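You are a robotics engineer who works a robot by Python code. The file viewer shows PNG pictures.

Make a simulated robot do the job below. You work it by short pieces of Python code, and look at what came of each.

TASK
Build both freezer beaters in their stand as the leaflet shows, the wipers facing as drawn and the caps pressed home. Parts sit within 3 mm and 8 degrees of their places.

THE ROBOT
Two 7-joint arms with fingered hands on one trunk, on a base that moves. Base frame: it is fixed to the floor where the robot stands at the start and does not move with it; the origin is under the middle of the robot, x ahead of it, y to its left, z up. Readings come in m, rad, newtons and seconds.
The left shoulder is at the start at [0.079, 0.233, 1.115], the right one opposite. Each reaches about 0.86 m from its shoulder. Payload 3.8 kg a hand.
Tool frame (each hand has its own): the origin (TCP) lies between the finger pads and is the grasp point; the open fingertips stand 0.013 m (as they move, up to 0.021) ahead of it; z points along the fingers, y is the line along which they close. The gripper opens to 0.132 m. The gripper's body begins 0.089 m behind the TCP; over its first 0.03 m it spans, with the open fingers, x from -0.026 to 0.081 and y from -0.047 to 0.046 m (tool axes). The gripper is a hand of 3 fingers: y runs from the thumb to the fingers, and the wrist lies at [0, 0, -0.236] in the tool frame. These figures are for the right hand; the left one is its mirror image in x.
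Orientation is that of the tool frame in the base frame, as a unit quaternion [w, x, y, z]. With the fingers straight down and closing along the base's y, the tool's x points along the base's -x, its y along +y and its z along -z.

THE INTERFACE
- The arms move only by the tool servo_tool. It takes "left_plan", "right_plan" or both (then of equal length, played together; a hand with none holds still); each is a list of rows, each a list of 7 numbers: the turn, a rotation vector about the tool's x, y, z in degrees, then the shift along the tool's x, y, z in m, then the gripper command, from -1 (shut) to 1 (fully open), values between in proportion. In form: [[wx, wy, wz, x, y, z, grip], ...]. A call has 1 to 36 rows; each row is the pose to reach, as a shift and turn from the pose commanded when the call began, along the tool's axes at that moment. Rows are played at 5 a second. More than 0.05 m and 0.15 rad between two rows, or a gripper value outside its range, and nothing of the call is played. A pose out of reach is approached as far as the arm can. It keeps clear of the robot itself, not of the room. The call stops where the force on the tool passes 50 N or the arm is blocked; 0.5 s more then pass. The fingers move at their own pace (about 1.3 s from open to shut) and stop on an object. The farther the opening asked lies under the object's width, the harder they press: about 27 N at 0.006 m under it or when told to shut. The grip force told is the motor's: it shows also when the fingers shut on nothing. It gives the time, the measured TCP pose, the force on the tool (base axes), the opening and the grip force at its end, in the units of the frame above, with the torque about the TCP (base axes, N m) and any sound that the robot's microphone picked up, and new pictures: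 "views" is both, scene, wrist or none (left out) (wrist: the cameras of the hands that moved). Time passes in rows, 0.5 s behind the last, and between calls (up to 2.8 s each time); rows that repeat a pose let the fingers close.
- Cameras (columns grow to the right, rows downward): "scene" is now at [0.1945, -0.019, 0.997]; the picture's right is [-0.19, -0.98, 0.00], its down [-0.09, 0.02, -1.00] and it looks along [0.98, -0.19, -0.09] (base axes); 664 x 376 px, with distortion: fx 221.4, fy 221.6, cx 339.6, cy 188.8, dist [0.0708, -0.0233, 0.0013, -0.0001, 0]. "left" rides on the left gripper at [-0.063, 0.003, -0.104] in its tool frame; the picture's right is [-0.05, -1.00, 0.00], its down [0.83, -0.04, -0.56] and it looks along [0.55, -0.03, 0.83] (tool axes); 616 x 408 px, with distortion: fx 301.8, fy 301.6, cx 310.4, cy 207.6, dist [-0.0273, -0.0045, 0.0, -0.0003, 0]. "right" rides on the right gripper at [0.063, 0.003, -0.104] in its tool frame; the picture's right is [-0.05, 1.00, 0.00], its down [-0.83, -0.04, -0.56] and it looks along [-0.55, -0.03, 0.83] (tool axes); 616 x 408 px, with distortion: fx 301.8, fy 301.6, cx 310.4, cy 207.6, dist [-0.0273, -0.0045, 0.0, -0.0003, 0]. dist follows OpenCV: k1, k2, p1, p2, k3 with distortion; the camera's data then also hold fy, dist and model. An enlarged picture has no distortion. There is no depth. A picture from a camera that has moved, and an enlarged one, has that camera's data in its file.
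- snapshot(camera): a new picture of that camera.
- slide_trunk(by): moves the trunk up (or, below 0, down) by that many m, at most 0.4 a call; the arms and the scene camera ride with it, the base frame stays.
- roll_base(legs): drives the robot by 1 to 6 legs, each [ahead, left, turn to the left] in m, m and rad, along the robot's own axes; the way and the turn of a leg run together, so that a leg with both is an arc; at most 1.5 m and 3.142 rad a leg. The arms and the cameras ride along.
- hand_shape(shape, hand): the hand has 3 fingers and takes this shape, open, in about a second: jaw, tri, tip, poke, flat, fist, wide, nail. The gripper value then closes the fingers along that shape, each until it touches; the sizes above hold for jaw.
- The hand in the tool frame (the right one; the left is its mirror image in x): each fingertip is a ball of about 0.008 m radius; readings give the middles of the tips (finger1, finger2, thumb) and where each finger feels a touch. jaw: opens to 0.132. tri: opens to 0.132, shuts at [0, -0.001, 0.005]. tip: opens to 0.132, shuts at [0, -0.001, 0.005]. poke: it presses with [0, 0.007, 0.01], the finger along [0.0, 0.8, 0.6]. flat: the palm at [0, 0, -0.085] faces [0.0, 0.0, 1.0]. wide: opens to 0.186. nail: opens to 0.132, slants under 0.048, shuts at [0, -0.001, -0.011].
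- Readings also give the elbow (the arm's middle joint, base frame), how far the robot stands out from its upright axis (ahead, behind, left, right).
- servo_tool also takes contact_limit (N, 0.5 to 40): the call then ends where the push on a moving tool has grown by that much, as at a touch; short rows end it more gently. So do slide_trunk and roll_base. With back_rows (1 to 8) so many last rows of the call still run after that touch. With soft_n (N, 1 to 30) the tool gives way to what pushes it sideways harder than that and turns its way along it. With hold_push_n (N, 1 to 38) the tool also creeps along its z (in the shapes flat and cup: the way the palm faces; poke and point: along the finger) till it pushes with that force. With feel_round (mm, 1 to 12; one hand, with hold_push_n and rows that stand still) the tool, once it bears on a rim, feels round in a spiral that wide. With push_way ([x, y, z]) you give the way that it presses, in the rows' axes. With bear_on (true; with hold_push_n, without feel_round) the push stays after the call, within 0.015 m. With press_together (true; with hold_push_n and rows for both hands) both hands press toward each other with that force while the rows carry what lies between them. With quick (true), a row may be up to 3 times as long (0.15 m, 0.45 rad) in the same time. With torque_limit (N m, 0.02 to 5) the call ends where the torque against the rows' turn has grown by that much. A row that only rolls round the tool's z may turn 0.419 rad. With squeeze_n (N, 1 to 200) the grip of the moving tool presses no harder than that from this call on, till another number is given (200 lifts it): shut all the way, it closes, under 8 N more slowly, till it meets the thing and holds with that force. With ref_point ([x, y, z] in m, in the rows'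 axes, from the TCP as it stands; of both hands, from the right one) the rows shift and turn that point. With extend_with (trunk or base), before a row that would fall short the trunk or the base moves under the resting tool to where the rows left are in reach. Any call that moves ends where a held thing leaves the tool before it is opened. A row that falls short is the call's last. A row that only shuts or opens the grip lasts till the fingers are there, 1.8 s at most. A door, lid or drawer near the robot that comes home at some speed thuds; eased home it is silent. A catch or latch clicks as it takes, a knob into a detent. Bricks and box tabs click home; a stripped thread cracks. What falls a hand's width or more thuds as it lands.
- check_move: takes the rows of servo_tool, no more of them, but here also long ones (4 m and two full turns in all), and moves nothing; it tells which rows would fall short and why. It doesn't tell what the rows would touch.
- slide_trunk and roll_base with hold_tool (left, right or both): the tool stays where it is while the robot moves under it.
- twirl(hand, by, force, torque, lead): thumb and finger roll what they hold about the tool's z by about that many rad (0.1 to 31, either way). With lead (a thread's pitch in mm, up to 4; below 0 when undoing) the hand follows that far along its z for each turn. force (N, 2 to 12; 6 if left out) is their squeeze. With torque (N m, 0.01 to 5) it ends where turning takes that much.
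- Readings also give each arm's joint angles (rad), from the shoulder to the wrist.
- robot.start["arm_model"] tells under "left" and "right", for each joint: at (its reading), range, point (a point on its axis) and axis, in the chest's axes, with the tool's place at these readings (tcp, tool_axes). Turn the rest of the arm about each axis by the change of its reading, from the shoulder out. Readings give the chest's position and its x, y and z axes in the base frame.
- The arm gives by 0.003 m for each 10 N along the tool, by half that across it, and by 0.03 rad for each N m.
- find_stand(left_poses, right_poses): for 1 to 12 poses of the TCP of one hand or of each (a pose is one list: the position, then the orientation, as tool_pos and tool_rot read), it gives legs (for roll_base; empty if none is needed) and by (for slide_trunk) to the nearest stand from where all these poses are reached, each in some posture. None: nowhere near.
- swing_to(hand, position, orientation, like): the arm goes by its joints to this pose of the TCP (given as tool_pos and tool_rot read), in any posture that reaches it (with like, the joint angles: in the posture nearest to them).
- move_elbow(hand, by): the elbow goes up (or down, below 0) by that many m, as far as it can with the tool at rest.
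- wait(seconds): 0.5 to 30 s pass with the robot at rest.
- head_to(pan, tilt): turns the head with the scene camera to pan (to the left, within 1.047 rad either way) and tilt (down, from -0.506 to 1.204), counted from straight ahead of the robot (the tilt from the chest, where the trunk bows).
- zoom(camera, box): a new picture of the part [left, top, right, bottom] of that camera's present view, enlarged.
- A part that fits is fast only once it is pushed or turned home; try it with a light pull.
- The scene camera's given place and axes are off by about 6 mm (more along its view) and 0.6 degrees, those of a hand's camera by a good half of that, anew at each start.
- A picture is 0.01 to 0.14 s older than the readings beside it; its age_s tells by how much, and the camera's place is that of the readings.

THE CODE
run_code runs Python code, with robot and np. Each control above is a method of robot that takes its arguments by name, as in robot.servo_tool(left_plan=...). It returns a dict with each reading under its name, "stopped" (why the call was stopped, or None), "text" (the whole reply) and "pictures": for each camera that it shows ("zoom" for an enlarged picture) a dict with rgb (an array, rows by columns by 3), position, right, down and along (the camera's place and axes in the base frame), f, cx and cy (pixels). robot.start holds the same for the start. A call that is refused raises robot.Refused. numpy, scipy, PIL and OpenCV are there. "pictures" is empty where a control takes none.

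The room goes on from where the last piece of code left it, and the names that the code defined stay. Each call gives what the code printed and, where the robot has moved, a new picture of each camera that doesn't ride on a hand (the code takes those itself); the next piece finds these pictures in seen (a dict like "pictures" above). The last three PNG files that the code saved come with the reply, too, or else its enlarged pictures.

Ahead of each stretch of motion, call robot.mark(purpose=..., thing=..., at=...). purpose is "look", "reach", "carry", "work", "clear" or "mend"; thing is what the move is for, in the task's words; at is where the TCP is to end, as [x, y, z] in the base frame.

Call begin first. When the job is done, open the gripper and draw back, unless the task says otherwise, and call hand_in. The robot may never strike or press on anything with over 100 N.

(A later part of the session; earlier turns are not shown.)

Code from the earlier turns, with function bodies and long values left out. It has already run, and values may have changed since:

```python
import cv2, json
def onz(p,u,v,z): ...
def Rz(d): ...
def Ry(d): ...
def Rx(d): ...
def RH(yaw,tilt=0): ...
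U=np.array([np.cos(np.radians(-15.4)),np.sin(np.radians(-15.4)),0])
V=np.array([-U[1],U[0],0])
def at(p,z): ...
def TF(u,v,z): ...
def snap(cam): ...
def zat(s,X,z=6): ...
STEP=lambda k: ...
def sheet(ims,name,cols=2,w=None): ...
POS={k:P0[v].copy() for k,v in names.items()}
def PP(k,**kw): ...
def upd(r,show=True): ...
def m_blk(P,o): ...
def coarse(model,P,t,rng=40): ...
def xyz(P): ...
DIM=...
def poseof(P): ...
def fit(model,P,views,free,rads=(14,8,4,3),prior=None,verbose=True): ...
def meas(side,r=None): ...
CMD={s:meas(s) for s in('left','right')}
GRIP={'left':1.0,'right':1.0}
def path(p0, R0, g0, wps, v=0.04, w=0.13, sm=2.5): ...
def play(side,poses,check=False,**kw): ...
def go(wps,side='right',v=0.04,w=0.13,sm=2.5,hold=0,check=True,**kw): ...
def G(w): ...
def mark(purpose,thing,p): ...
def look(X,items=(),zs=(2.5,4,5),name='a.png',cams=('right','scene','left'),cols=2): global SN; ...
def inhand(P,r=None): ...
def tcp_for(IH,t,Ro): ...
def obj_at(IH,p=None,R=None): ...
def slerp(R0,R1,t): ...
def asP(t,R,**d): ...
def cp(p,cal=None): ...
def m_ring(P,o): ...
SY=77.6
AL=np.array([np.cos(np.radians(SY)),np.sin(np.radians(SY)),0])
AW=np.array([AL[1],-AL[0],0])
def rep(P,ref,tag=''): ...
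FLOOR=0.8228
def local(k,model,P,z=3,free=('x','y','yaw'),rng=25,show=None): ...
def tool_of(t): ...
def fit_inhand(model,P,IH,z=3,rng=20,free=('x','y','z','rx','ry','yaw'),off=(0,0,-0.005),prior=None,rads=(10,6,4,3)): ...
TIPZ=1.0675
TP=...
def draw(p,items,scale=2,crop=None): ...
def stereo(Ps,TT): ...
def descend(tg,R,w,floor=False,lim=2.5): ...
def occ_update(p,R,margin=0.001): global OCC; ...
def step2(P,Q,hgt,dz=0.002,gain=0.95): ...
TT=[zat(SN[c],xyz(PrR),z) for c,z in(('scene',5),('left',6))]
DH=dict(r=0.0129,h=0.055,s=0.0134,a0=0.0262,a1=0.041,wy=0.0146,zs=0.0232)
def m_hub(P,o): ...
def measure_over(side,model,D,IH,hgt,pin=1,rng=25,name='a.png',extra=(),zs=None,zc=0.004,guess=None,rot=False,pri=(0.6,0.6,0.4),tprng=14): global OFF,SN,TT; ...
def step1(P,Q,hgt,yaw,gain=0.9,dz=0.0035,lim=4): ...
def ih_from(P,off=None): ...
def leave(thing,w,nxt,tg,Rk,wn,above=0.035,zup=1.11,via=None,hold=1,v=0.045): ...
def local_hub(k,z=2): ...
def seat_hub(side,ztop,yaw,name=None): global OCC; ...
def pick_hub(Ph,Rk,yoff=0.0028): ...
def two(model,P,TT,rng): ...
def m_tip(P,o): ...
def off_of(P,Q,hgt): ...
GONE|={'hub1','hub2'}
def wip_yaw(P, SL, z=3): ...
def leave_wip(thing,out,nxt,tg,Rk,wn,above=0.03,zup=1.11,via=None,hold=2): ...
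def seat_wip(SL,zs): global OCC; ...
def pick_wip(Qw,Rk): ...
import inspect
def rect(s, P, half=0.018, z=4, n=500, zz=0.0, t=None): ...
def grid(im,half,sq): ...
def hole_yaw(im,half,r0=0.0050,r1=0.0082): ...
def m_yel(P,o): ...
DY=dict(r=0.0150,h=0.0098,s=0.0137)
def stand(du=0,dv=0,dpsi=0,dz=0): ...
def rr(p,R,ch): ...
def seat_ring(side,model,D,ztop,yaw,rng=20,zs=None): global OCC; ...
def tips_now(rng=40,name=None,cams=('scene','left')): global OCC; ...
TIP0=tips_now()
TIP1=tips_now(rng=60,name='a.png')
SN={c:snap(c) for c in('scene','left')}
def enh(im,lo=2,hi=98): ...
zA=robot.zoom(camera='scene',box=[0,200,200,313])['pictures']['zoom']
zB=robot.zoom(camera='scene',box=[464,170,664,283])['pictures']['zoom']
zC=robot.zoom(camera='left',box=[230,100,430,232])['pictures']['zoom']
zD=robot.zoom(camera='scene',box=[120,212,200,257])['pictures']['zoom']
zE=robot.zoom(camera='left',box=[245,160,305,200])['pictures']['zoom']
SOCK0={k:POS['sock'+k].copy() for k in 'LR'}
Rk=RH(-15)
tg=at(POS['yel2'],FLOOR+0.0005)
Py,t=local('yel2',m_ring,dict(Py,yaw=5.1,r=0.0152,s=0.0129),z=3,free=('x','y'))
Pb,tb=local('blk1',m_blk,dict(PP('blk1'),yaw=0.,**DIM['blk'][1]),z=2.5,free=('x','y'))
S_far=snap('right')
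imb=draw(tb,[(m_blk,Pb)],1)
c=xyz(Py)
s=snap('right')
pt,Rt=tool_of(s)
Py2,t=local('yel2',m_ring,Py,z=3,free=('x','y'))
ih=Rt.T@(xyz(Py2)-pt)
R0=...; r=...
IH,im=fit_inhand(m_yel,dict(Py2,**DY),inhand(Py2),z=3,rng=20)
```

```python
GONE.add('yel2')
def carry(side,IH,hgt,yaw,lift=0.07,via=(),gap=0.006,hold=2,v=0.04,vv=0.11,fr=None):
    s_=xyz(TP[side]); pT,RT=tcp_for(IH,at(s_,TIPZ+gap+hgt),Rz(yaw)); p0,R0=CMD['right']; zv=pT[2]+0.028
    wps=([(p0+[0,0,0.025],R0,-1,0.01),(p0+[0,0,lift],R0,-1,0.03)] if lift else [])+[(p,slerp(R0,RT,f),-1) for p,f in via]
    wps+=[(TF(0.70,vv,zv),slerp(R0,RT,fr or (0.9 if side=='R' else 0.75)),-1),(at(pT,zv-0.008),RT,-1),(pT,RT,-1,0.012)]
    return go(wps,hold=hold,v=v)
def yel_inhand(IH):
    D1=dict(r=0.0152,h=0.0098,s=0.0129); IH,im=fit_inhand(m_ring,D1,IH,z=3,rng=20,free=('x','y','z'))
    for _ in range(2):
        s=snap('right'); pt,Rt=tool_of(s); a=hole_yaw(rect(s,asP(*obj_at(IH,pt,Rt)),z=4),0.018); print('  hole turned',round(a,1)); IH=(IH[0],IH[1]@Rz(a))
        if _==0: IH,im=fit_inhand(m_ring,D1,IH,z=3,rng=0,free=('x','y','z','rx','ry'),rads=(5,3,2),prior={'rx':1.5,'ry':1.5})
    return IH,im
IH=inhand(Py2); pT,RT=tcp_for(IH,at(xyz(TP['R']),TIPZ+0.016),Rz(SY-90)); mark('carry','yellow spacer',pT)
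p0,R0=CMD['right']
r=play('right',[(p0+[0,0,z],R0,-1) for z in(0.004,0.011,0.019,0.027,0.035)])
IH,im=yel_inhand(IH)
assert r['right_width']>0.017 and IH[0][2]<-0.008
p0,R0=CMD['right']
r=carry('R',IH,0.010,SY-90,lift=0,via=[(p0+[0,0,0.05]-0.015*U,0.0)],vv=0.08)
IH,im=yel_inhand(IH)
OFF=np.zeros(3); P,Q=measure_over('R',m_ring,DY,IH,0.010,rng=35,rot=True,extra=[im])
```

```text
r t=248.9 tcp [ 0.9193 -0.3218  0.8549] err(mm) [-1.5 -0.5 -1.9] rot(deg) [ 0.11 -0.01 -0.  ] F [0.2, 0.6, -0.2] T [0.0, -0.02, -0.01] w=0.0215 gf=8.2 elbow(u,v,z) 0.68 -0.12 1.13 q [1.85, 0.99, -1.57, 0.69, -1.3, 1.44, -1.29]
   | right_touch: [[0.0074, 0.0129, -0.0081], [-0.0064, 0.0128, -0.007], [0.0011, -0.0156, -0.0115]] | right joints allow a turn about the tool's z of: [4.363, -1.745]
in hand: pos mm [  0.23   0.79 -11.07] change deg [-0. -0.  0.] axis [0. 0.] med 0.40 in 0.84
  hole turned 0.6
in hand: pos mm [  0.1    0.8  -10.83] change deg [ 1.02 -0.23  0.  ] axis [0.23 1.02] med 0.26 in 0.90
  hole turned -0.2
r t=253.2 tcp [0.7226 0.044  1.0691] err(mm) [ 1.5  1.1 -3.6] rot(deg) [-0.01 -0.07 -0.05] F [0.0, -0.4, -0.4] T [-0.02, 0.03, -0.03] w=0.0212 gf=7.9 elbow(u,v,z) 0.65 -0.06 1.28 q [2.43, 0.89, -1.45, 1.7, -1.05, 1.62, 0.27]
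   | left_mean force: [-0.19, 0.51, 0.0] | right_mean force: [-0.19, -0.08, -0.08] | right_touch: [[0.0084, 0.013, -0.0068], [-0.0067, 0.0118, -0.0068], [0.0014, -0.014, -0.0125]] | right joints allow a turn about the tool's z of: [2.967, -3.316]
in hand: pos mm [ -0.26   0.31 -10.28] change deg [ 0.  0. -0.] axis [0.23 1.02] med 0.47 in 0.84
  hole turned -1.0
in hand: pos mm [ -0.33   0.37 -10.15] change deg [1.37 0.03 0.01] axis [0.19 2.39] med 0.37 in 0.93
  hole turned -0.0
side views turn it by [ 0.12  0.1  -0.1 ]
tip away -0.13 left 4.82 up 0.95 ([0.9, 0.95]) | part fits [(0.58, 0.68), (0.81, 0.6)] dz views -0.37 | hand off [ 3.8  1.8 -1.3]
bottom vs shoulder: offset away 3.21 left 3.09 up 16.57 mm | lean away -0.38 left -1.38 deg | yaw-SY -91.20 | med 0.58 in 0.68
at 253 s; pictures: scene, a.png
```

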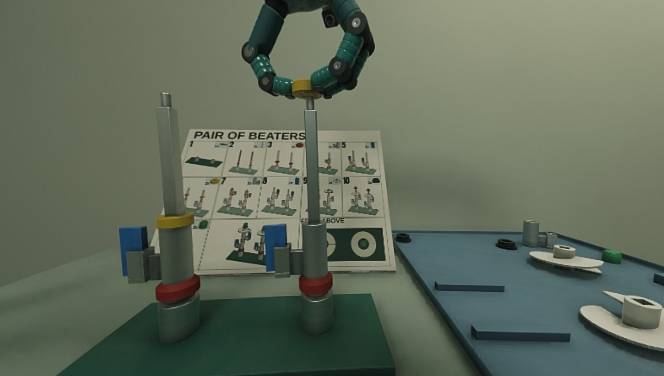

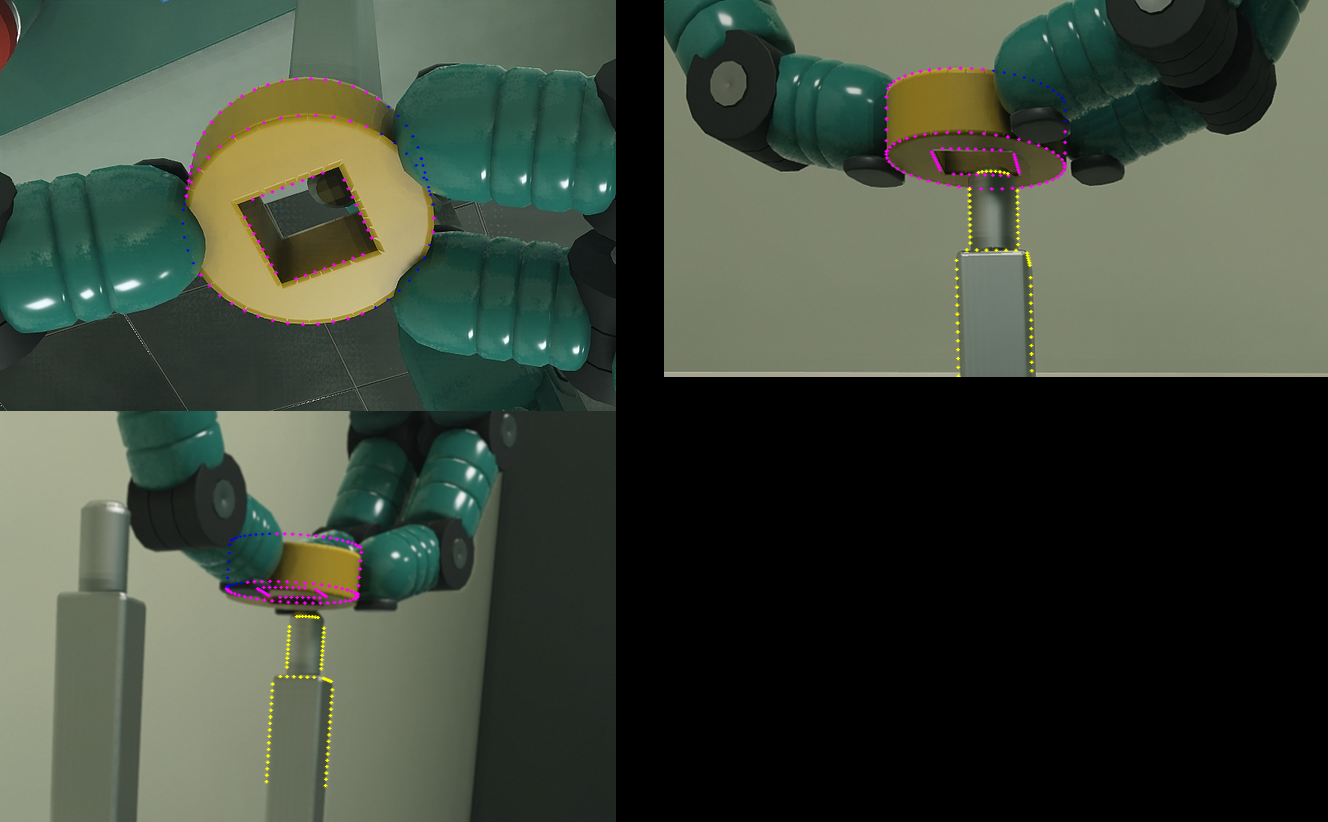

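```python
def tie(TT,Qs,Q):
    for t,q in zip(TT,Qs):
        o=cp(t)['position']; a=xyz(q)-o; b=xyz(Q)-o; a/=np.linalg.norm(a); b/=np.linalg.norm(b); t['_dR']=cv2.Rodrigues(np.cross(a,b))[0]@t.get('_dR',np.eye(3))
def joint(model,P,TT,rng=0.006,free=('x','y','z'),prior=None,rads=(6,4,3)):
    # scene view first, then a search along its ray for the side view
    P=fit(model,coarse(model,P,TT[0],int(rng*cp(TT[0])['f']/np.linalg.norm(xyz(P)-cp(TT[0])['position']))),[TT[0]],['x','y','z'],rads=(8,5,3),verbose=False,prior={'x':0.002}) if rng else P
    o=cp(TT[0])['position']; d=xyz(P)-o; d/=np.linalg.norm(d); best=None
    for k in (np.arange(-rng,rng+1e-6,0.0015) if rng else [0]):
        c=xyz(P)+k*d; Pk=fit(model,dict(P,x=c[0],y=c[1],z=c[2]),[TT[1]],['x'],rads=(4,3),verbose=False); sc=Pk['_in']*Pk['_n']
        if best is None or sc>best[0]: best=(sc,Pk)
    c=xyz(best[1]); c=o+d*((c-o)@d)
    return fit(model,dict(P,x=c[0],y=c[1],z=c[2]),TT,list(free),rads=rads,verbose=False,prior=prior)
def over(side,model,D,IH,hgt,pin=1,rng=0.006,name='a.png',extra=(),zs=None,zc=0.004,tprng=14,tilt=0.7):
    global SN,TT,OFF
    SN={c:snap(c) for c in('scene','left')}; tp=dict(TP[side],pin=pin); zs=zs or ((5 if side=='L' else 6),6)
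    pc,Rc=CMD['right']; pc=pc+OFF; Pp=asP(*obj_at(IH,pc,Rc),**D); occ_update(pc,Rc,0.0)
    TT=[zat(SN[c],xyz(tp)+[0,0,0.008+zc],z) for c,z in zip(('scene','left'),zs)]
    if pin==1:
        Q,Qs,zq=two(m_tip,tp,TT,tprng); tie(TT,Qs,Q); TIE[side]=[t['_dR'] for t in TT]; TP[side].update(x=Q['x'],y=Q['y'],z=Q['z'])
    else:
        for t,dR in zip(TT,TIE[side]): t['_dR']=dR
        Qs=[coarse(m_tip,tp,t,tprng) for t in TT]; Q,_=stereo(Qs,TT); Q=fit(m_tip,dict(Q,z=tp['z']),TT,['x','y'],rads=(5,3),verbose=False)
    P=joint(model,Pp,TT,rng); occ_update(pc+xyz(P)-xyz(Pp),Rc,0.0)
    P=joint(model,P,TT,0,free=('x','y','z','rx','ry'),prior={'rx':tilt,'ry':tilt},rads=(5,3,2.5))
    OFF=pc+xyz(P)-xyz(Pp)-CMD['right'][0]; d=(xyz(Q)-at(POS['sock'+side],1.054))*1000
    print('tip away %.2f left %.2f up %.2f | side views tilt it %.1f %.1f | hand off %s'%(d@AW,d@AL,d[2],P['rx'],P['ry'],(OFF*1000).round(1)))
    t,R=poseof(P); b=t-R[:,2]*hgt; rep(dict(P,x=b[0],y=b[1],z=b[2]),xyz(Q),'bottom vs shoulder:')
    sheet(list(extra)+[draw(t,[(model,P),(m_tip,Q)],1) for t in TT],name)
    return P,Q
TIE={}
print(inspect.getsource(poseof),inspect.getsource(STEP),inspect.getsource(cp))
P,Q=over('R',m_ring,DY,IH,0.010)
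```

```text
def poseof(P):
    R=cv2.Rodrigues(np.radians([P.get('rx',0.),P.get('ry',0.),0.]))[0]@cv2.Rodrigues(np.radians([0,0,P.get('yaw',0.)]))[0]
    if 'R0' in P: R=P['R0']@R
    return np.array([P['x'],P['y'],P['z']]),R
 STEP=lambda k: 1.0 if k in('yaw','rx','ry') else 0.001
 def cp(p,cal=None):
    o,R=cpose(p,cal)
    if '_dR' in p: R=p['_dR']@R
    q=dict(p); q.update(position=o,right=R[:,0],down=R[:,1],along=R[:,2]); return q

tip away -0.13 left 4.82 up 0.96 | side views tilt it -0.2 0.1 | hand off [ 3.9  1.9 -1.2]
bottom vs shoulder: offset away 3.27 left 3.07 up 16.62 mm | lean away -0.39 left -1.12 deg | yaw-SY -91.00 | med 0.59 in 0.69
at 253 s; pictures: a.png
```

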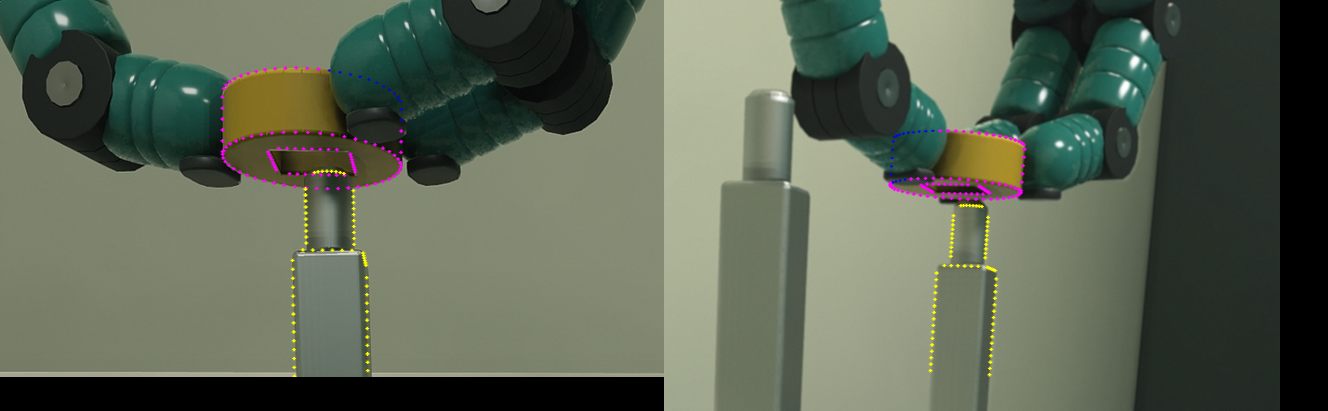

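```python
IHs=ih_from(P); r=step1(P,Q,0.010,SY-90,gain=0.88,dz=0.003)
P,Q=over('R',m_ring,DY,IHs,0.010,pin=0,rng=0.004,tprng=8,zc=-0.004)
```

```text
r t=255.6 tcp [0.7183 0.0423 1.0562] err(mm) [ 0.5  1.5 -2.9] rot(deg) [ 0.02 -0.39 -0.1 ] F [-0.9, -0.6, 0.3] T [0.02, -0.02, 0.01] w=0.0216 gf=8.1 elbow(u,v,z) 0.65 -0.06 1.28 q [2.42, 0.89, -1.48, 1.74, -1.06, 1.61, 0.27]
   | right_touch: [[0.0071, 0.0123, -0.0061], [-0.0074, 0.0113, -0.0063], [0.0022, -0.0161, -0.012]] | right joints allow a turn about the tool's z of: [3.142, -3.316]
tip away -0.12 left 4.62 up 0.96 | side views tilt it -1.8 -0.1 | hand off [ 4.2  2.1 -1.5]
bottom vs shoulder: offset away 0.66 left 0.49 up 2.84 mm | lean away -0.09 left 1.82 deg | yaw-SY -90.00 | med 0.85 in 0.53
at 256 s; pictures: scene, a.png
```

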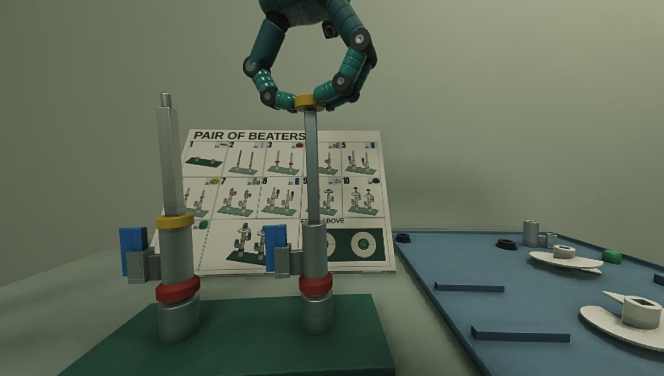

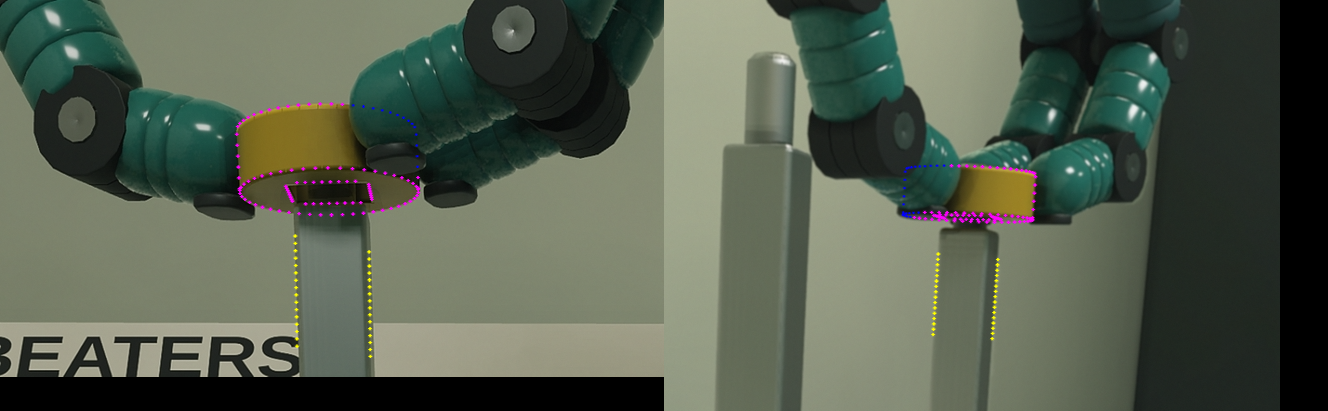

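```python
def thread(P,Q,hgt,zend,lim=4,gain=0.85,v=0.005,drift=np.zeros(3)):
    t,R=poseof(P); b=t-R[:,2]*hgt; e=xyz(Q)-b; gap=-e[2]; e[2]=0; p0,R0=CMD['right']; p1=p0+gain*e; drift=np.array(drift)*[1,1,0]
    ps=[(p0+0.6*gain*e,R0,-1),(p1,R0,-1)]+path(p1,R0,-1,[(p1-[0,0,gap+0.003],R0,-1,0.0012),(at(p1+drift,zend),R0,-1,v)],sm=0.5)
    r=play('right',ps,contact_limit=lim)
    if r['stopped']:
        z=CMD['right'][0][2]; f=np.clip((p1[2]-gap-0.003-z)/max(p1[2]-gap-0.003-zend,1e-4),0,1); CMD['right']=(at(p1+f*drift,z),R0)
    print('went down %.1f of %.1f mm'%((p0[2]-CMD['right'][0][2])*1000,(p0[2]-zend)*1000)); return r
r=thread(P,Q,0.010,0.9895,lim=4,gain=0.8,drift=POS['sockR']-xyz(Q))
look(at(POS['sockR'],1.02),zs=(2,2.5,3),cams=('right','scene','left'),cols=3);
```

```text
r t=260.3 tcp [0.717  0.0366 0.9862] err(mm) [ 0.7  0.6 -3.3] rot(deg) [-0.06 -0.25 -0.21] F [0.6, 0.3, 0.5] T [-0.02, 0.0, -0.03] w=0.0214 gf=7.8 elbow(u,v,z) 0.66 -0.06 1.25 q [2.31, 0.89, -1.54, 1.84, -1.18, 1.47, 0.32]
   | right_touch: [[0.0071, 0.0117, -0.0055], [-0.0074, 0.0118, -0.0061], [0.0011, -0.0162, -0.0116]] | right joints allow a turn about the tool's z of: [3.142, -3.316]
went down 69.6 of 69.6 mm
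at 260 s; pictures: scene, a.png
```

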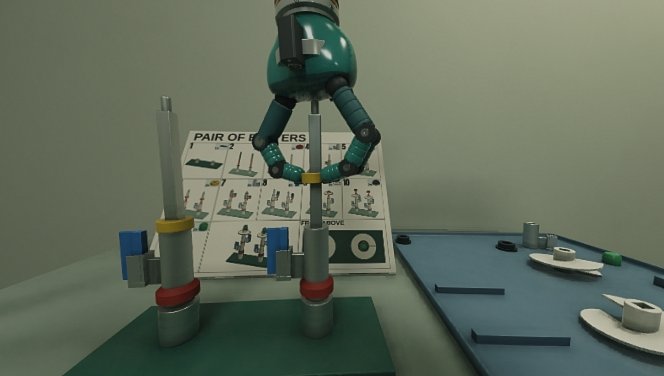

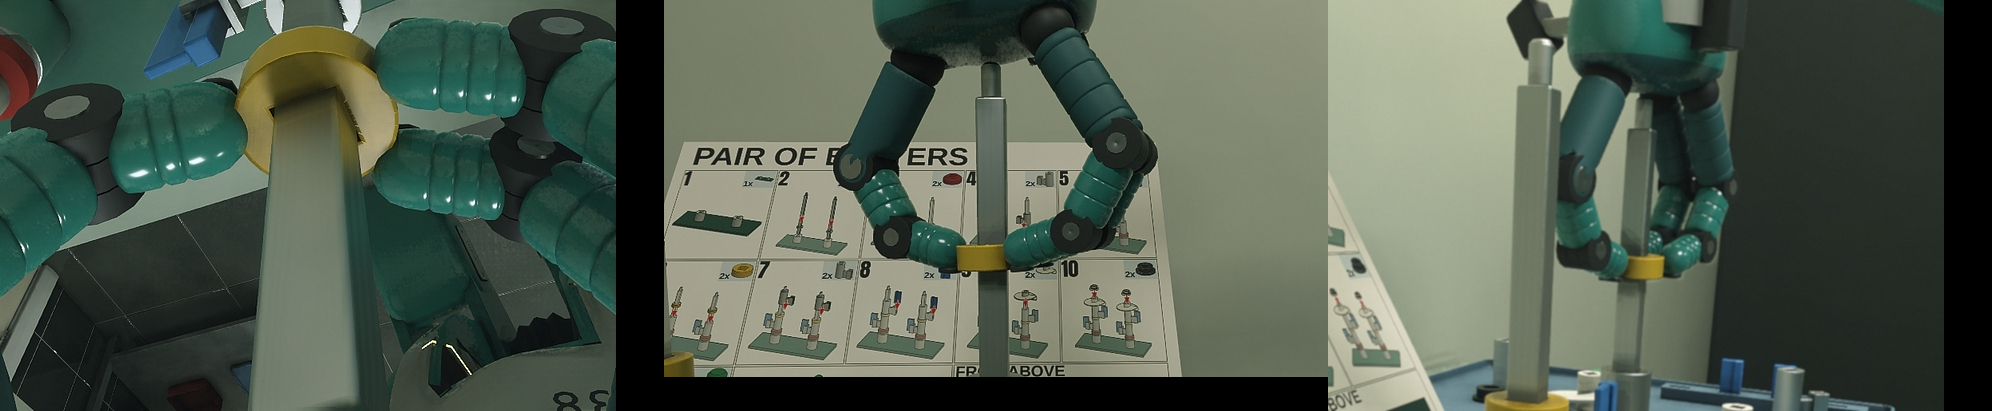

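```python
Rk=RH(19)@Rx(-1.5); tg=at(POS['hub3'],0.8746)
r=leave('yellow spacer',0.040,'upper hub',tg,Rk,0.05,above=0.055,via=TF(0.70,0.06,1.11))
YR,ims=seat_ring('R',m_ring,DY,0.9508,SY,rng=30)
TIPn=tips_now(rng=40)
Ph,im=local_hub('hub3')
sheet(ims+[im,snap('right')['rgb']],'a.png',2)
```

```text
r t=261.7 tcp [0.7171 0.0366 0.9864] err(mm) [ 0.8  0.6 -3.1] rot(deg) [-0.06 -0.25 -0.21] F [-0.1, -0.3, 0.5] T [0.0, -0.02, 0.01] w=0.0384 gf=0.1 elbow(u,v,z) 0.66 -0.06 1.25 q [2.31, 0.89, -1.54, 1.85, -1.18, 1.47, 0.32]
   | left_mean force: [-0.1, -0.17, -0.03] | right_mean force: [0.18, -0.15, 0.1] | right joints allow a turn about the tool's z of: [3.142, -3.316]
r t=266.3 tcp [ 0.5688 -0.395   0.926 ] err(mm) [-1.2 -1.4 -3.6] rot(deg) [-0.2  -0.25 -0.24] F [0.2, 0.2, 0.4] T [0.04, 0.05, -0.02] w=0.0496 gf=0.0 elbow(u,v,z) 0.38 -0.35 1.19 q [2.03, 2.26, -1.69, 2.17, -1.39, 1.44, -1.65]
   | right joints allow a turn about the tool's z of: [4.538, -1.222]
seat R offset away -2.84 left 0.51 up -0.35 mm | lean away 0.00 left 0.00 deg | yaw-SY 0.00 | med 0.73 in 0.61
   z views [0.9504 0.9498]
L tip away -1.61 left -0.98 up -0.47 [0.93, 0.85] [1.0535 1.0536]
R tip away -2.24 left 0.37 up 0.28 [0.86, 0.89] [1.0543 1.0529]
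hub3 shift mm [ 0.2 -0.3  0. ] yaw -161.2 med 0.62 in 0.62
at 266 s; pictures: scene, a.png
```

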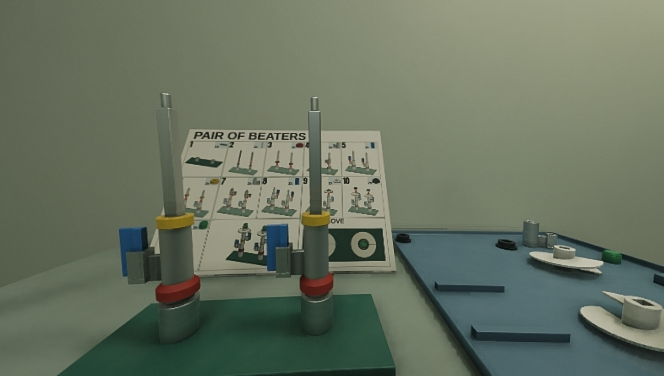

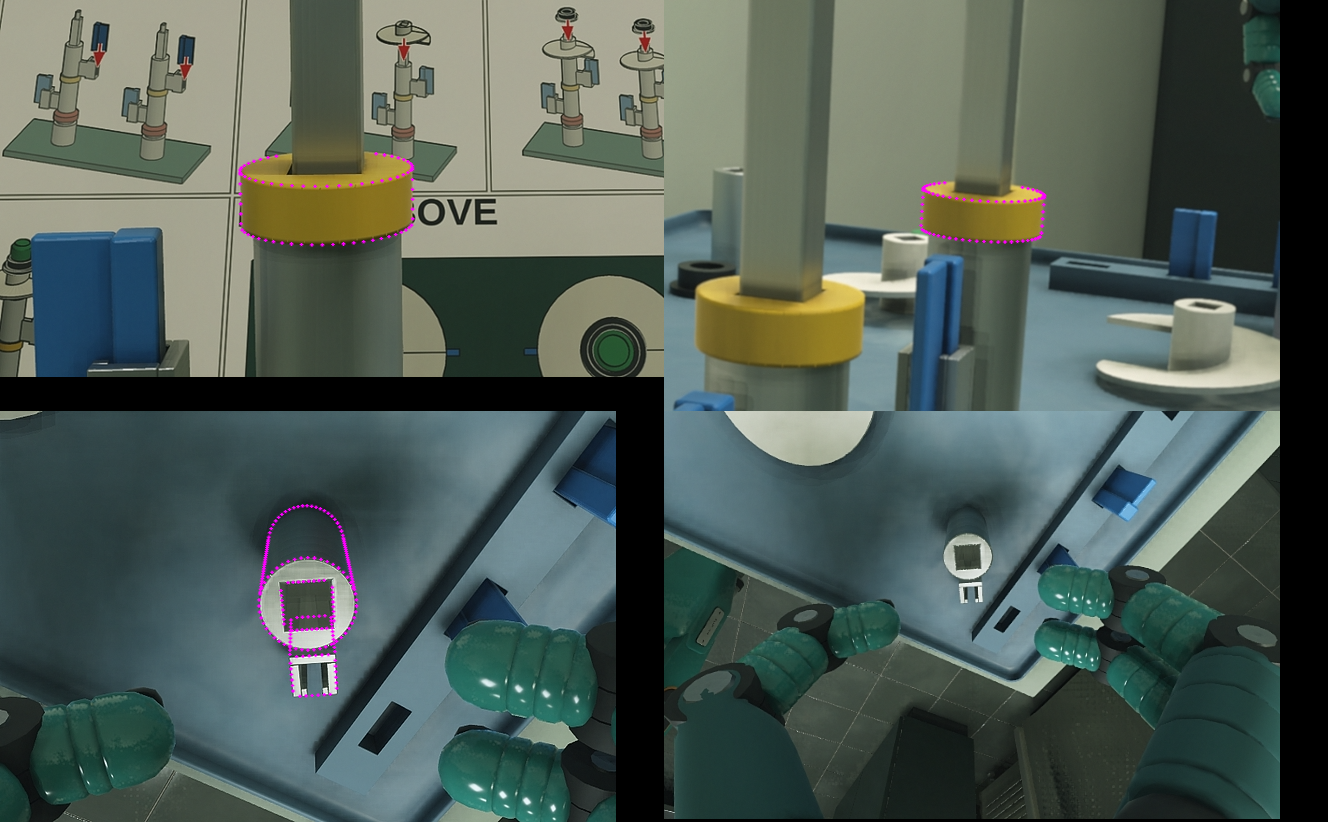

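```python
for k in 'LR':
    POS['sock'+k]=SOCK0[k].copy(); TP[k].update(x=SOCK0[k][0],y=SOCK0[k][1],z=1.054)
r=upd(robot.hand_shape(shape='jaw',hand='right'),False); GRIP['right']=1.0
Rk=RH(Ph['yaw']+180)@Rx(-1.5)
e=CMD['right'][0]-meas('right')[0]; print('reading error',e*1000)
IH,im=pick_hub(dict(Ph,x=Ph['x']+0.5*e[0],y=Ph['y']+0.5*e[1]),Rk)
sheet([im,snap('right')['rgb']],'a.png',2)
```

```text
reading error [1.235  1.3028 3.2   ]
r t=270.1 tcp [ 0.5687 -0.3891  0.8703] err(mm) [-0.8  1.7 -4.3] rot(deg) [-0.2  -0.25 -0.05] F [0.7, 0.9, -1.6] T [0.0, -0.01, -0.01] w=0.0370 gf=0.0 elbow(u,v,z) 0.39 -0.34 1.19 q [1.98, 2.22, -1.83, 2.2, -1.49, 1.27, -1.6]
   | right joints allow a turn about the tool's z of: [4.538, -1.396]
r t=271.8 tcp [ 0.5687 -0.3893  0.8698] err(mm) [-0.8  1.5 -4.8] rot(deg) [-0.2  -0.25 -0.05] F [-0.1, 0.1, 0.2] T [-0.01, 0.01, -0.02] w=0.0194 gf=21.6 elbow(u,v,z) 0.39 -0.34 1.19 q [1.98, 2.22, -1.84, 2.2, -1.49, 1.27, -1.61]
   | left_mean force: [0.1, 0.02, -0.27] | right_mean force: [-0.02, -0.21, 0.19] | right_touch: [[0.0089, 0.0149, 0.0042], [-0.0089, 0.0141, 0.0051], [0.0001, -0.0081, 0.0025]] | right joints allow a turn about the tool's z of: [4.538, -1.396]
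   tips [[0.0114, 0.0187, 0.0037], [-0.0119, 0.0181, 0.0051], [-0.0002, -0.0148, 0.003]]
in hand: pos mm [-0.7   5.84 -5.73] change deg [0.76 0.02 0.24] axis [0.15 2.53] med 0.60 in 0.69
at 272 s; pictures: scene, a.png
```

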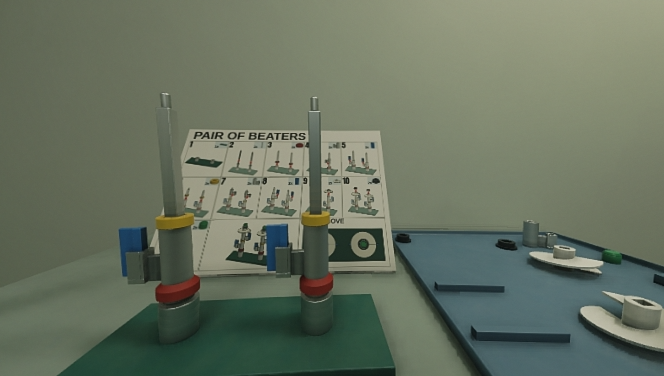

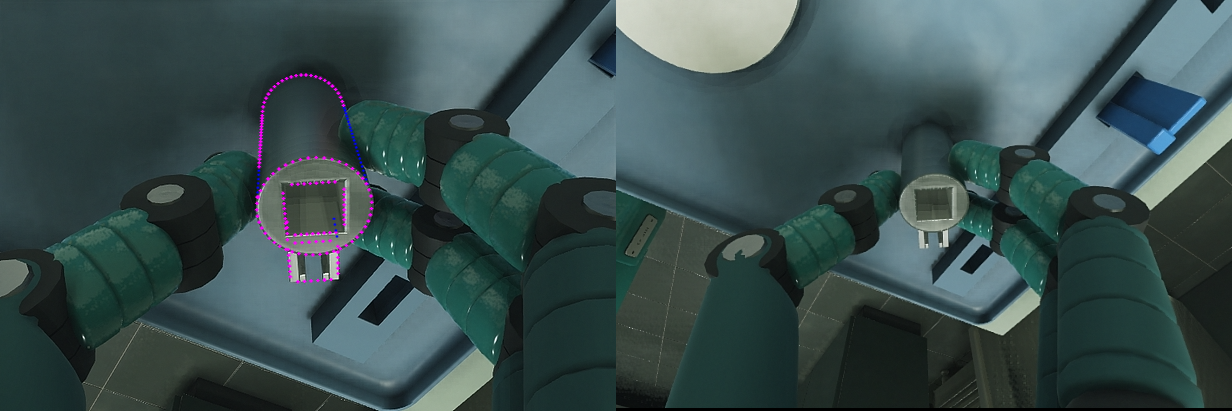

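```python
GONE.add('hub3'); CMD['right']=(meas('right')[0]+[0,0,0.0005],CMD['right'][1])
YU=SY-180; IHc=(IH[0]-[0,0.0008,0],IH[1])
pT,RT=tcp_for(IHc,at(POS['sockL'],TIPZ+0.062),Rz(YU)); mark('carry','upper hub',pT)
r=carry('L',IHc,0.055,YU,lift=0.075,gap=0.007)
def hub_inhand(IH):
    IH,im=fit_inhand(m_hub,DH,IH,z=1.7,rng=20,off=(0,0,-0.02))
    s=snap('right'); pt,Rt=tool_of(s); a=hole_yaw(rect(s,asP(*obj_at(IH,pt,Rt)),z=4),0.018); print('  hole turned',round(a,1)); return (IH[0],IH[1]@Rz(a)),im
IH,im=hub_inhand(IH)
OFF=np.zeros(3); P,Q=over('L',m_hub,DH,IH,0.055,zs=(3.2,4.5),zc=0.014,extra=[im],tprng=20,tilt=0.7)
```

```text
r t=277.4 tcp [0.7453 0.1785 1.125 ] err(mm) [2.4 1.4 1.4] rot(deg) [ 0.02 -0.3  -0.29] F [1.0, 0.2, -1.9] T [-0.01, 0.01, 0.02] w=0.0185 gf=21.5 elbow(u,v,z) 0.62 0.08 1.29 q [2.52, 0.47, -1.35, 1.2, -1.11, 1.75, -1.66]
   | left_mean force: [0.21, -0.07, 0.27] | right_mean force: [0.11, -0.06, -1.78] | right_touch: [[0.008, 0.0159, 0.0039], [-0.0079, 0.0139, 0.0048], [0.001, -0.0084, 0.0029]] | right joints allow a turn about the tool's z of: [5.061, -1.396]
in hand: pos mm [-0.47  5.49 -5.97] change deg [-0.37  2.17  0.8 ] axis [-2.05  2.15] med 0.37 in 0.79
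  hole turned -0.2
tip away 0.70 left 0.09 up 0.16 | side views tilt it -0.2 -1.1 | hand off [1.1 2.7 2.4]
bottom vs shoulder: offset away 0.38 left 4.04 up 22.99 mm | lean away -0.15 left -1.08 deg | yaw-SY 179.10 | med 0.44 in 0.89
at 277 s; pictures: scene, a.png
```

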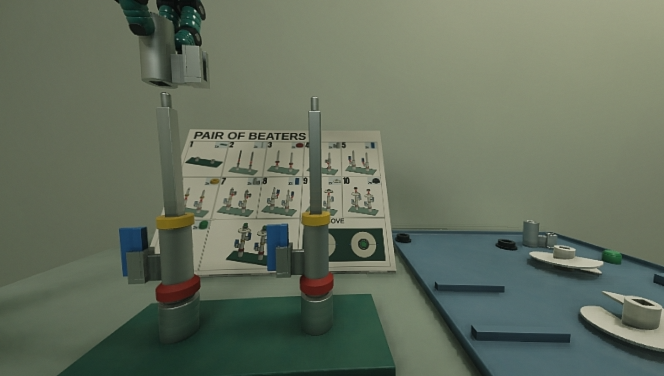

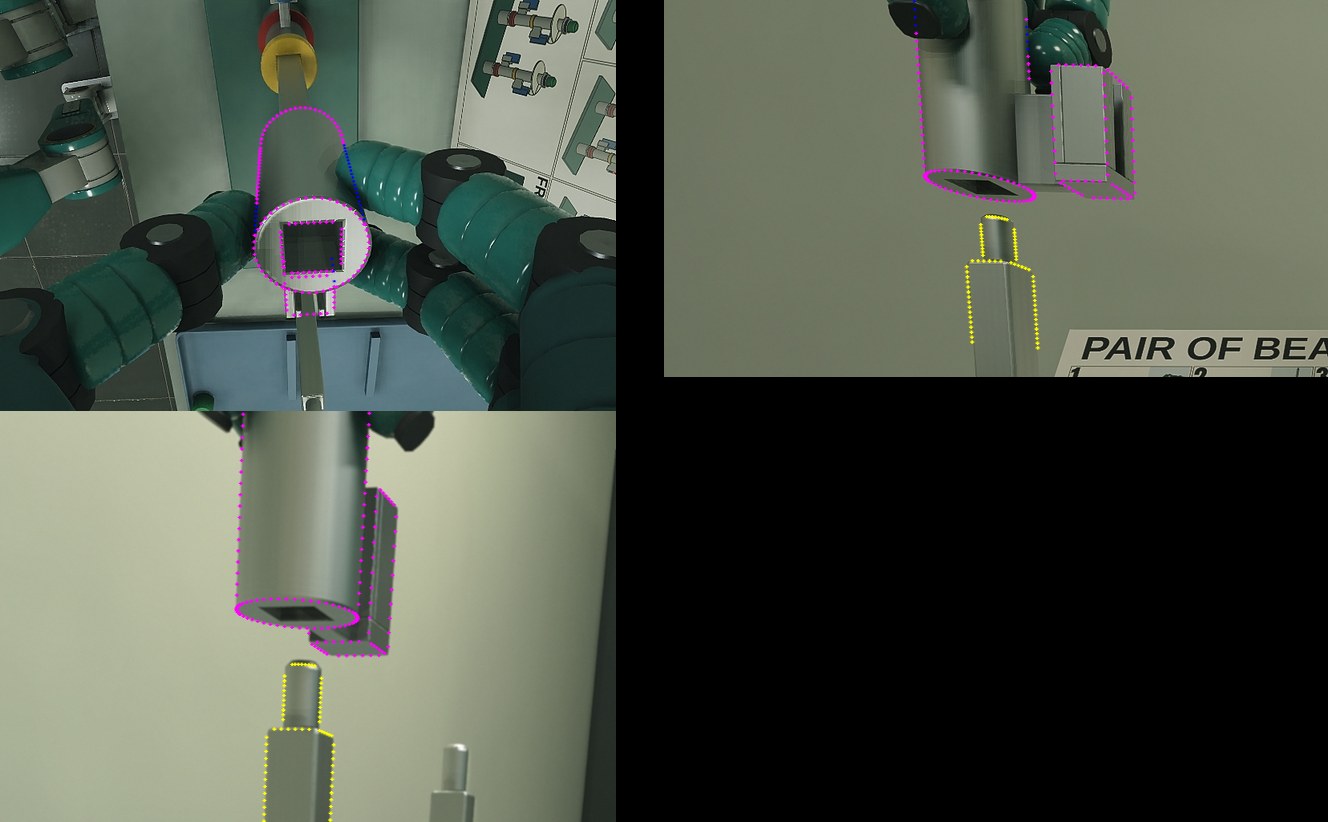

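```python
def centre(side,model,D,P,Q,hgt,tol=0.7,**kw):
    for i in range(3):
        e=off_of(P,Q,hgt)
        if np.abs(e[:2]).max()<tol: break
        assert np.abs(e[:2]).max()<3.0
        IHs=ih_from(P); step2(P,Q,hgt,dz=min(max(e[2]-0.8,1.8),2.6)*0.001 if e[2]>1.8 else e[2]*0.001,gain=0.78)
        P,Q=over(side,model,D,IHs,hgt,pin=0,rng=0.003,tprng=8,**kw)
    return P,Q
IHs=ih_from(P); r=step1(P,Q,0.055,YU,gain=0.9,dz=0.003)
P,Q=over('L',m_hub,DH,IHs,0.055,pin=0,rng=0.004,zs=(3.2,4.5),zc=0.010,tprng=8)
```

```text
r t=279.8 tcp [0.7436 0.1744 1.1045] err(mm) [1.5 0.  0.9] rot(deg) [-0.4  -0.2  -0.16] F [-0.5, -0.9, -2.4] T [0.02, 0.02, 0.01] w=0.0185 gf=22.0 elbow(u,v,z) 0.63 0.08 1.28 q [2.49, 0.47, -1.36, 1.24, -1.12, 1.74, -1.66]
   | right_touch: [[0.0092, 0.0154, 0.0044], [-0.008, 0.0144, 0.0046], [0.0008, -0.0082, 0.003]] | right joints allow a turn about the tool's z of: [5.061, -1.396]
tip away 0.41 left 0.00 up 0.16 | side views tilt it 0.0 -0.1 | hand off [1.2 1.3 2. ]
bottom vs shoulder: offset away 0.77 left -0.99 up 2.72 mm | lean away -0.03 left 0.07 deg | yaw-SY 180.00 | med 0.45 in 0.85
at 280 s; pictures: scene, a.png
```

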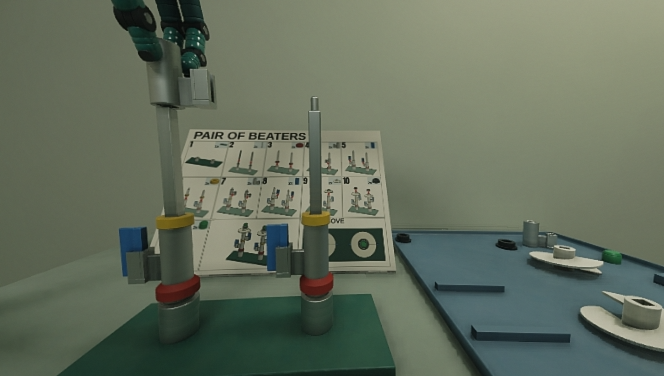

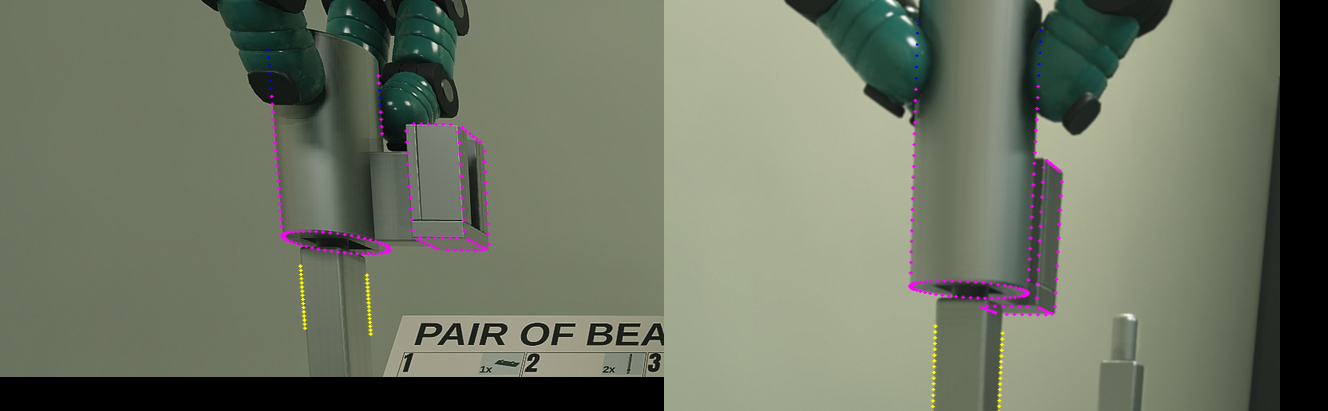

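```python
zend=CMD['right'][0][2]-0.0027-0.1034-0.002
r=thread(P,Q,0.055,zend,lim=5,gain=0.8)
HUL,ims=seat_hub('L',1.0056,YU); sheet(ims,'a.png',2)
```

```text
r t=286.3 tcp [0.7424 0.175  0.9983] err(mm) [0. 0. 0.] rot(deg) [0. 0. 0.] F [-0.3, 0.1, -0.6] T [-0.03, 0.06, -0.02] w=0.0185 gf=21.9 elbow(u,v,z) 0.65 0.07 1.24 q [2.33, 0.48, -1.44, 1.44, -1.24, 1.55, -1.56]
   | right_touch: [[0.0088, 0.0154, 0.0036], [-0.0075, 0.0139, 0.0049], [0.0013, -0.0083, 0.0031]] | right joints allow a turn about the tool's z of: [5.061, -1.396] | stopped in row 28 (right hand): the force on the tool changed by as much as was asked; the commanded pose now lies on the row's line, as far along as the tool got
went down 105.3 of 108.1 mm
hub L offset away 0.06 left 0.08 up 0.08 mm | lean away -0.07 left 0.36 deg | yaw-SY 179.67 | med 0.26 in 0.91
at 286 s; pictures: scene, a.png
```

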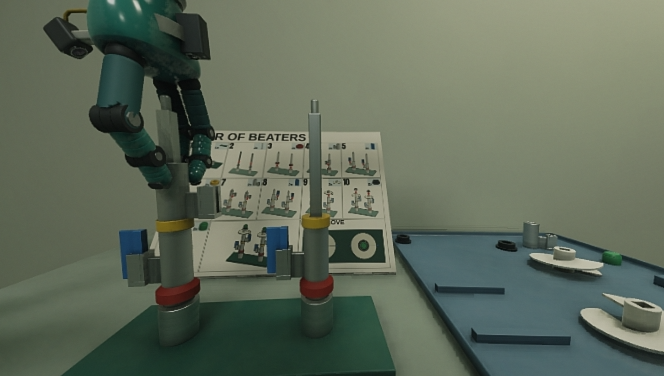

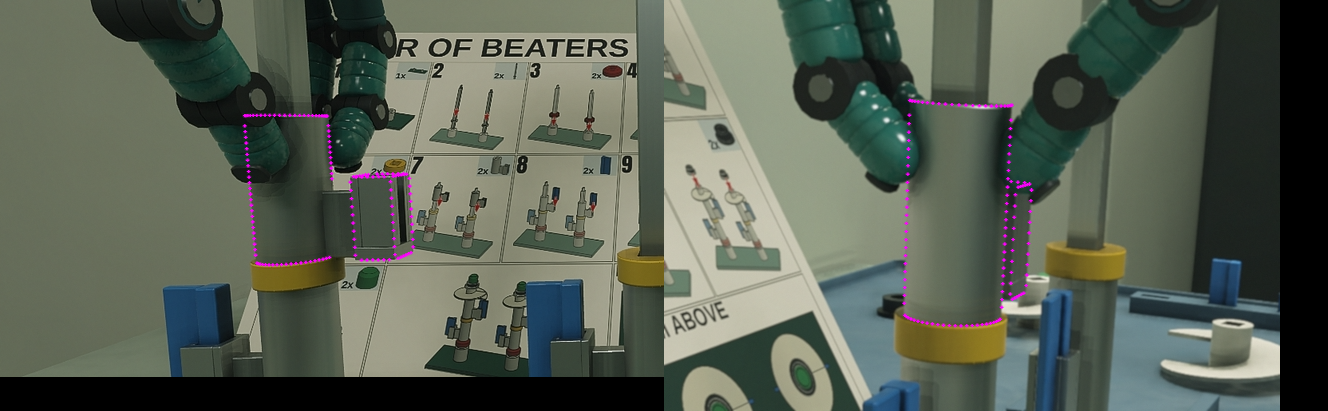

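```python
Rk=RH(47.8)@Rx(-1.5); tg=at(POS['hub4'],0.8746)
r=leave('upper hub',0.036,'upper hub',tg,Rk,0.036,above=0.035,zup=1.112,via=TF(0.70,0.07,1.112))
Ph,im0=local_hub('hub4')
assert Ph['_in']>0.5 and np.linalg.norm(xyz(Ph)[:2]-POS['hub4'][:2])<0.006
Rk=RH(Ph['yaw']+180)@Rx(-1.5); e=CMD['right'][0]-meas('right')[0]; print('reading error',e*1000)
IH,im=pick_hub(dict(Ph,x=Ph['x']+0.5*e[0],y=Ph['y']+0.5*e[1]),Rk,yoff=0.0035)
sheet([im0,im],'a.png',2)
```

```text
r t=287.5 tcp [0.7425 0.1749 0.9983] err(mm) [ 0.8 -0.4  0. ] rot(deg) [-0.4  -0.2  -0.16] F [1.0, -0.1, 0.1] T [0.01, -0.01, 0.04] w=0.0378 gf=0.0 elbow(u,v,z) 0.65 0.07 1.24 q [2.33, 0.48, -1.44, 1.44, -1.24, 1.55, -1.56]
   | left_mean force: [0.15, 0.1, -0.08] | right_mean force: [-0.03, -0.17, 0.04] | right joints allow a turn about the tool's z of: [5.061, -1.396]
r t=293.0 tcp [ 0.8627 -0.4697  0.9106] err(mm) [-0.9 -1.5  1. ] rot(deg) [ 0.12 -0.29 -0.26] F [-0.1, 1.1, 0.6] T [-0.02, 0.0, 0.01] w=0.0354 gf=0.1 elbow(u,v,z) 0.65 -0.19 1.14 q [1.82, 1.2, -1.44, 0.56, -1.37, 1.54, -2.7]
   | right joints allow a turn about the tool's z of: [5.76, -0.175]
hub4 shift mm [ 0.3 -0.2  0. ] yaw -132.1 med 0.54 in 0.64
reading error [ 0.9211  1.5108 -1.    ]
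r t=295.1 tcp [ 0.8608 -0.4663  0.8759] err(mm) [-0.7 -0.6  1.3] rot(deg) [ 0.12 -0.29 -0.35] F [0.8, -0.5, 0.9] T [0.02, 0.02, 0.02] w=0.0354 gf=0.0 elbow(u,v,z) 0.65 -0.19 1.13 q [1.74, 1.21, -1.43, 0.63, -1.36, 1.47, -2.66]
   | right joints allow a turn about the tool's z of: [5.76, -0.349]
r t=296.5 tcp [ 0.8607 -0.4667  0.8755] err(mm) [-0.8 -1.   0.9] rot(deg) [ 0.12 -0.29 -0.35] F [0.1, -0.3, -0.3] T [-0.01, -0.01, 0.0] w=0.0166 gf=22.1 elbow(u,v,z) 0.65 -0.19 1.13 q [1.74, 1.21, -1.43, 0.63, -1.36, 1.47, -2.66]
   | left_mean force: [0.12, -0.15, 0.06] | right_mean force: [-0.38, -0.04, 0.1] | right_touch: [[0.0088, 0.0125, 0.0046], [-0.0084, 0.0118, 0.0053], [0.0, -0.0106, 0.004]] | right joints allow a turn about the tool's z of: [5.76, -0.349]
   tips [[0.0117, 0.0169, 0.0062], [-0.012, 0.0169, 0.005], [0.0, -0.0159, 0.0039]]
in hand: pos mm [-0.55  3.9  -1.54] change deg [1.11 0.53 0.22] axis [-0.26  2.74] med 0.32 in 0.71
at 297 s; pictures: scene, a.png
```

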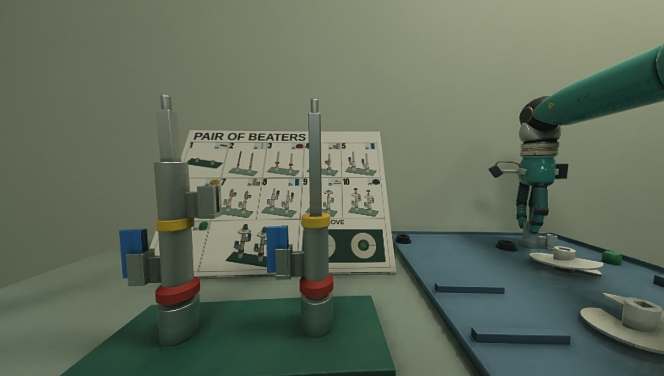

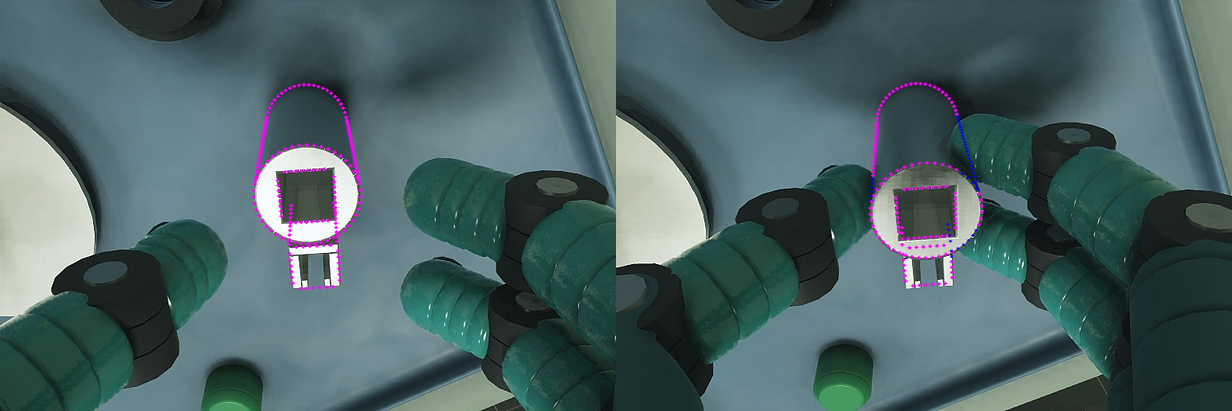

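```python
GONE.add('hub4'); CMD['right']=(meas('right')[0],CMD['right'][1])
IHc=(IH[0]-[0,0.0005,0],IH[1]@Ry(0)); TP['R'].update(x=POS['sockR'][0],y=POS['sockR'][1],z=1.054)
pT,RT=tcp_for(IHc,at(POS['sockR'],TIPZ+0.062),Rz(YU)); mark('carry','upper hub',pT)
r=carry('R',IHc,0.055,YU,lift=0.075,gap=0.007,vv=0.09)
IH,im=hub_inhand(IH)
OFF=np.zeros(3); P,Q=over('R',m_hub,DH,IH,0.055,zs=(4,6),zc=0.014,extra=[im],tprng=25,tilt=0.7)
```

```text
r t=301.8 tcp [0.7162 0.0415 1.1287] err(mm) [1.8 1.5 0.9] rot(deg) [-0.17  0.04 -0.05] F [0.0, -0.3, -2.4] T [0.04, 0.04, 0.01] w=0.0158 gf=22.2 elbow(u,v,z) 0.64 -0.06 1.29 q [2.44, 0.89, -1.31, 1.65, -1.07, 1.77, -1.63]
   | left_mean force: [0.12, -0.09, -0.18] | right_mean force: [0.17, 0.23, -2.27] | right_touch: [[0.0093, 0.0131, 0.005], [-0.0086, 0.0119, 0.0046], [0.0018, -0.0092, 0.0034]] | right joints allow a turn about the tool's z of: [4.887, -1.396]
in hand: pos mm [-0.16  4.26 -2.25] change deg [-0.15  1.27  0.99] axis [-1.57  2.58] med 0.34 in 0.78
  hole turned -0.2
tip away 0.30 left 0.11 up 0.20 | side views tilt it -0.1 -0.9 | hand off [ 1.4  2.4 -0.3]
bottom vs shoulder: offset away 1.44 left 3.37 up 20.75 mm | lean away -0.01 left -0.40 deg | yaw-SY 178.87 | med 0.40 in 0.81
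at 302 s; pictures: scene, a.png
```

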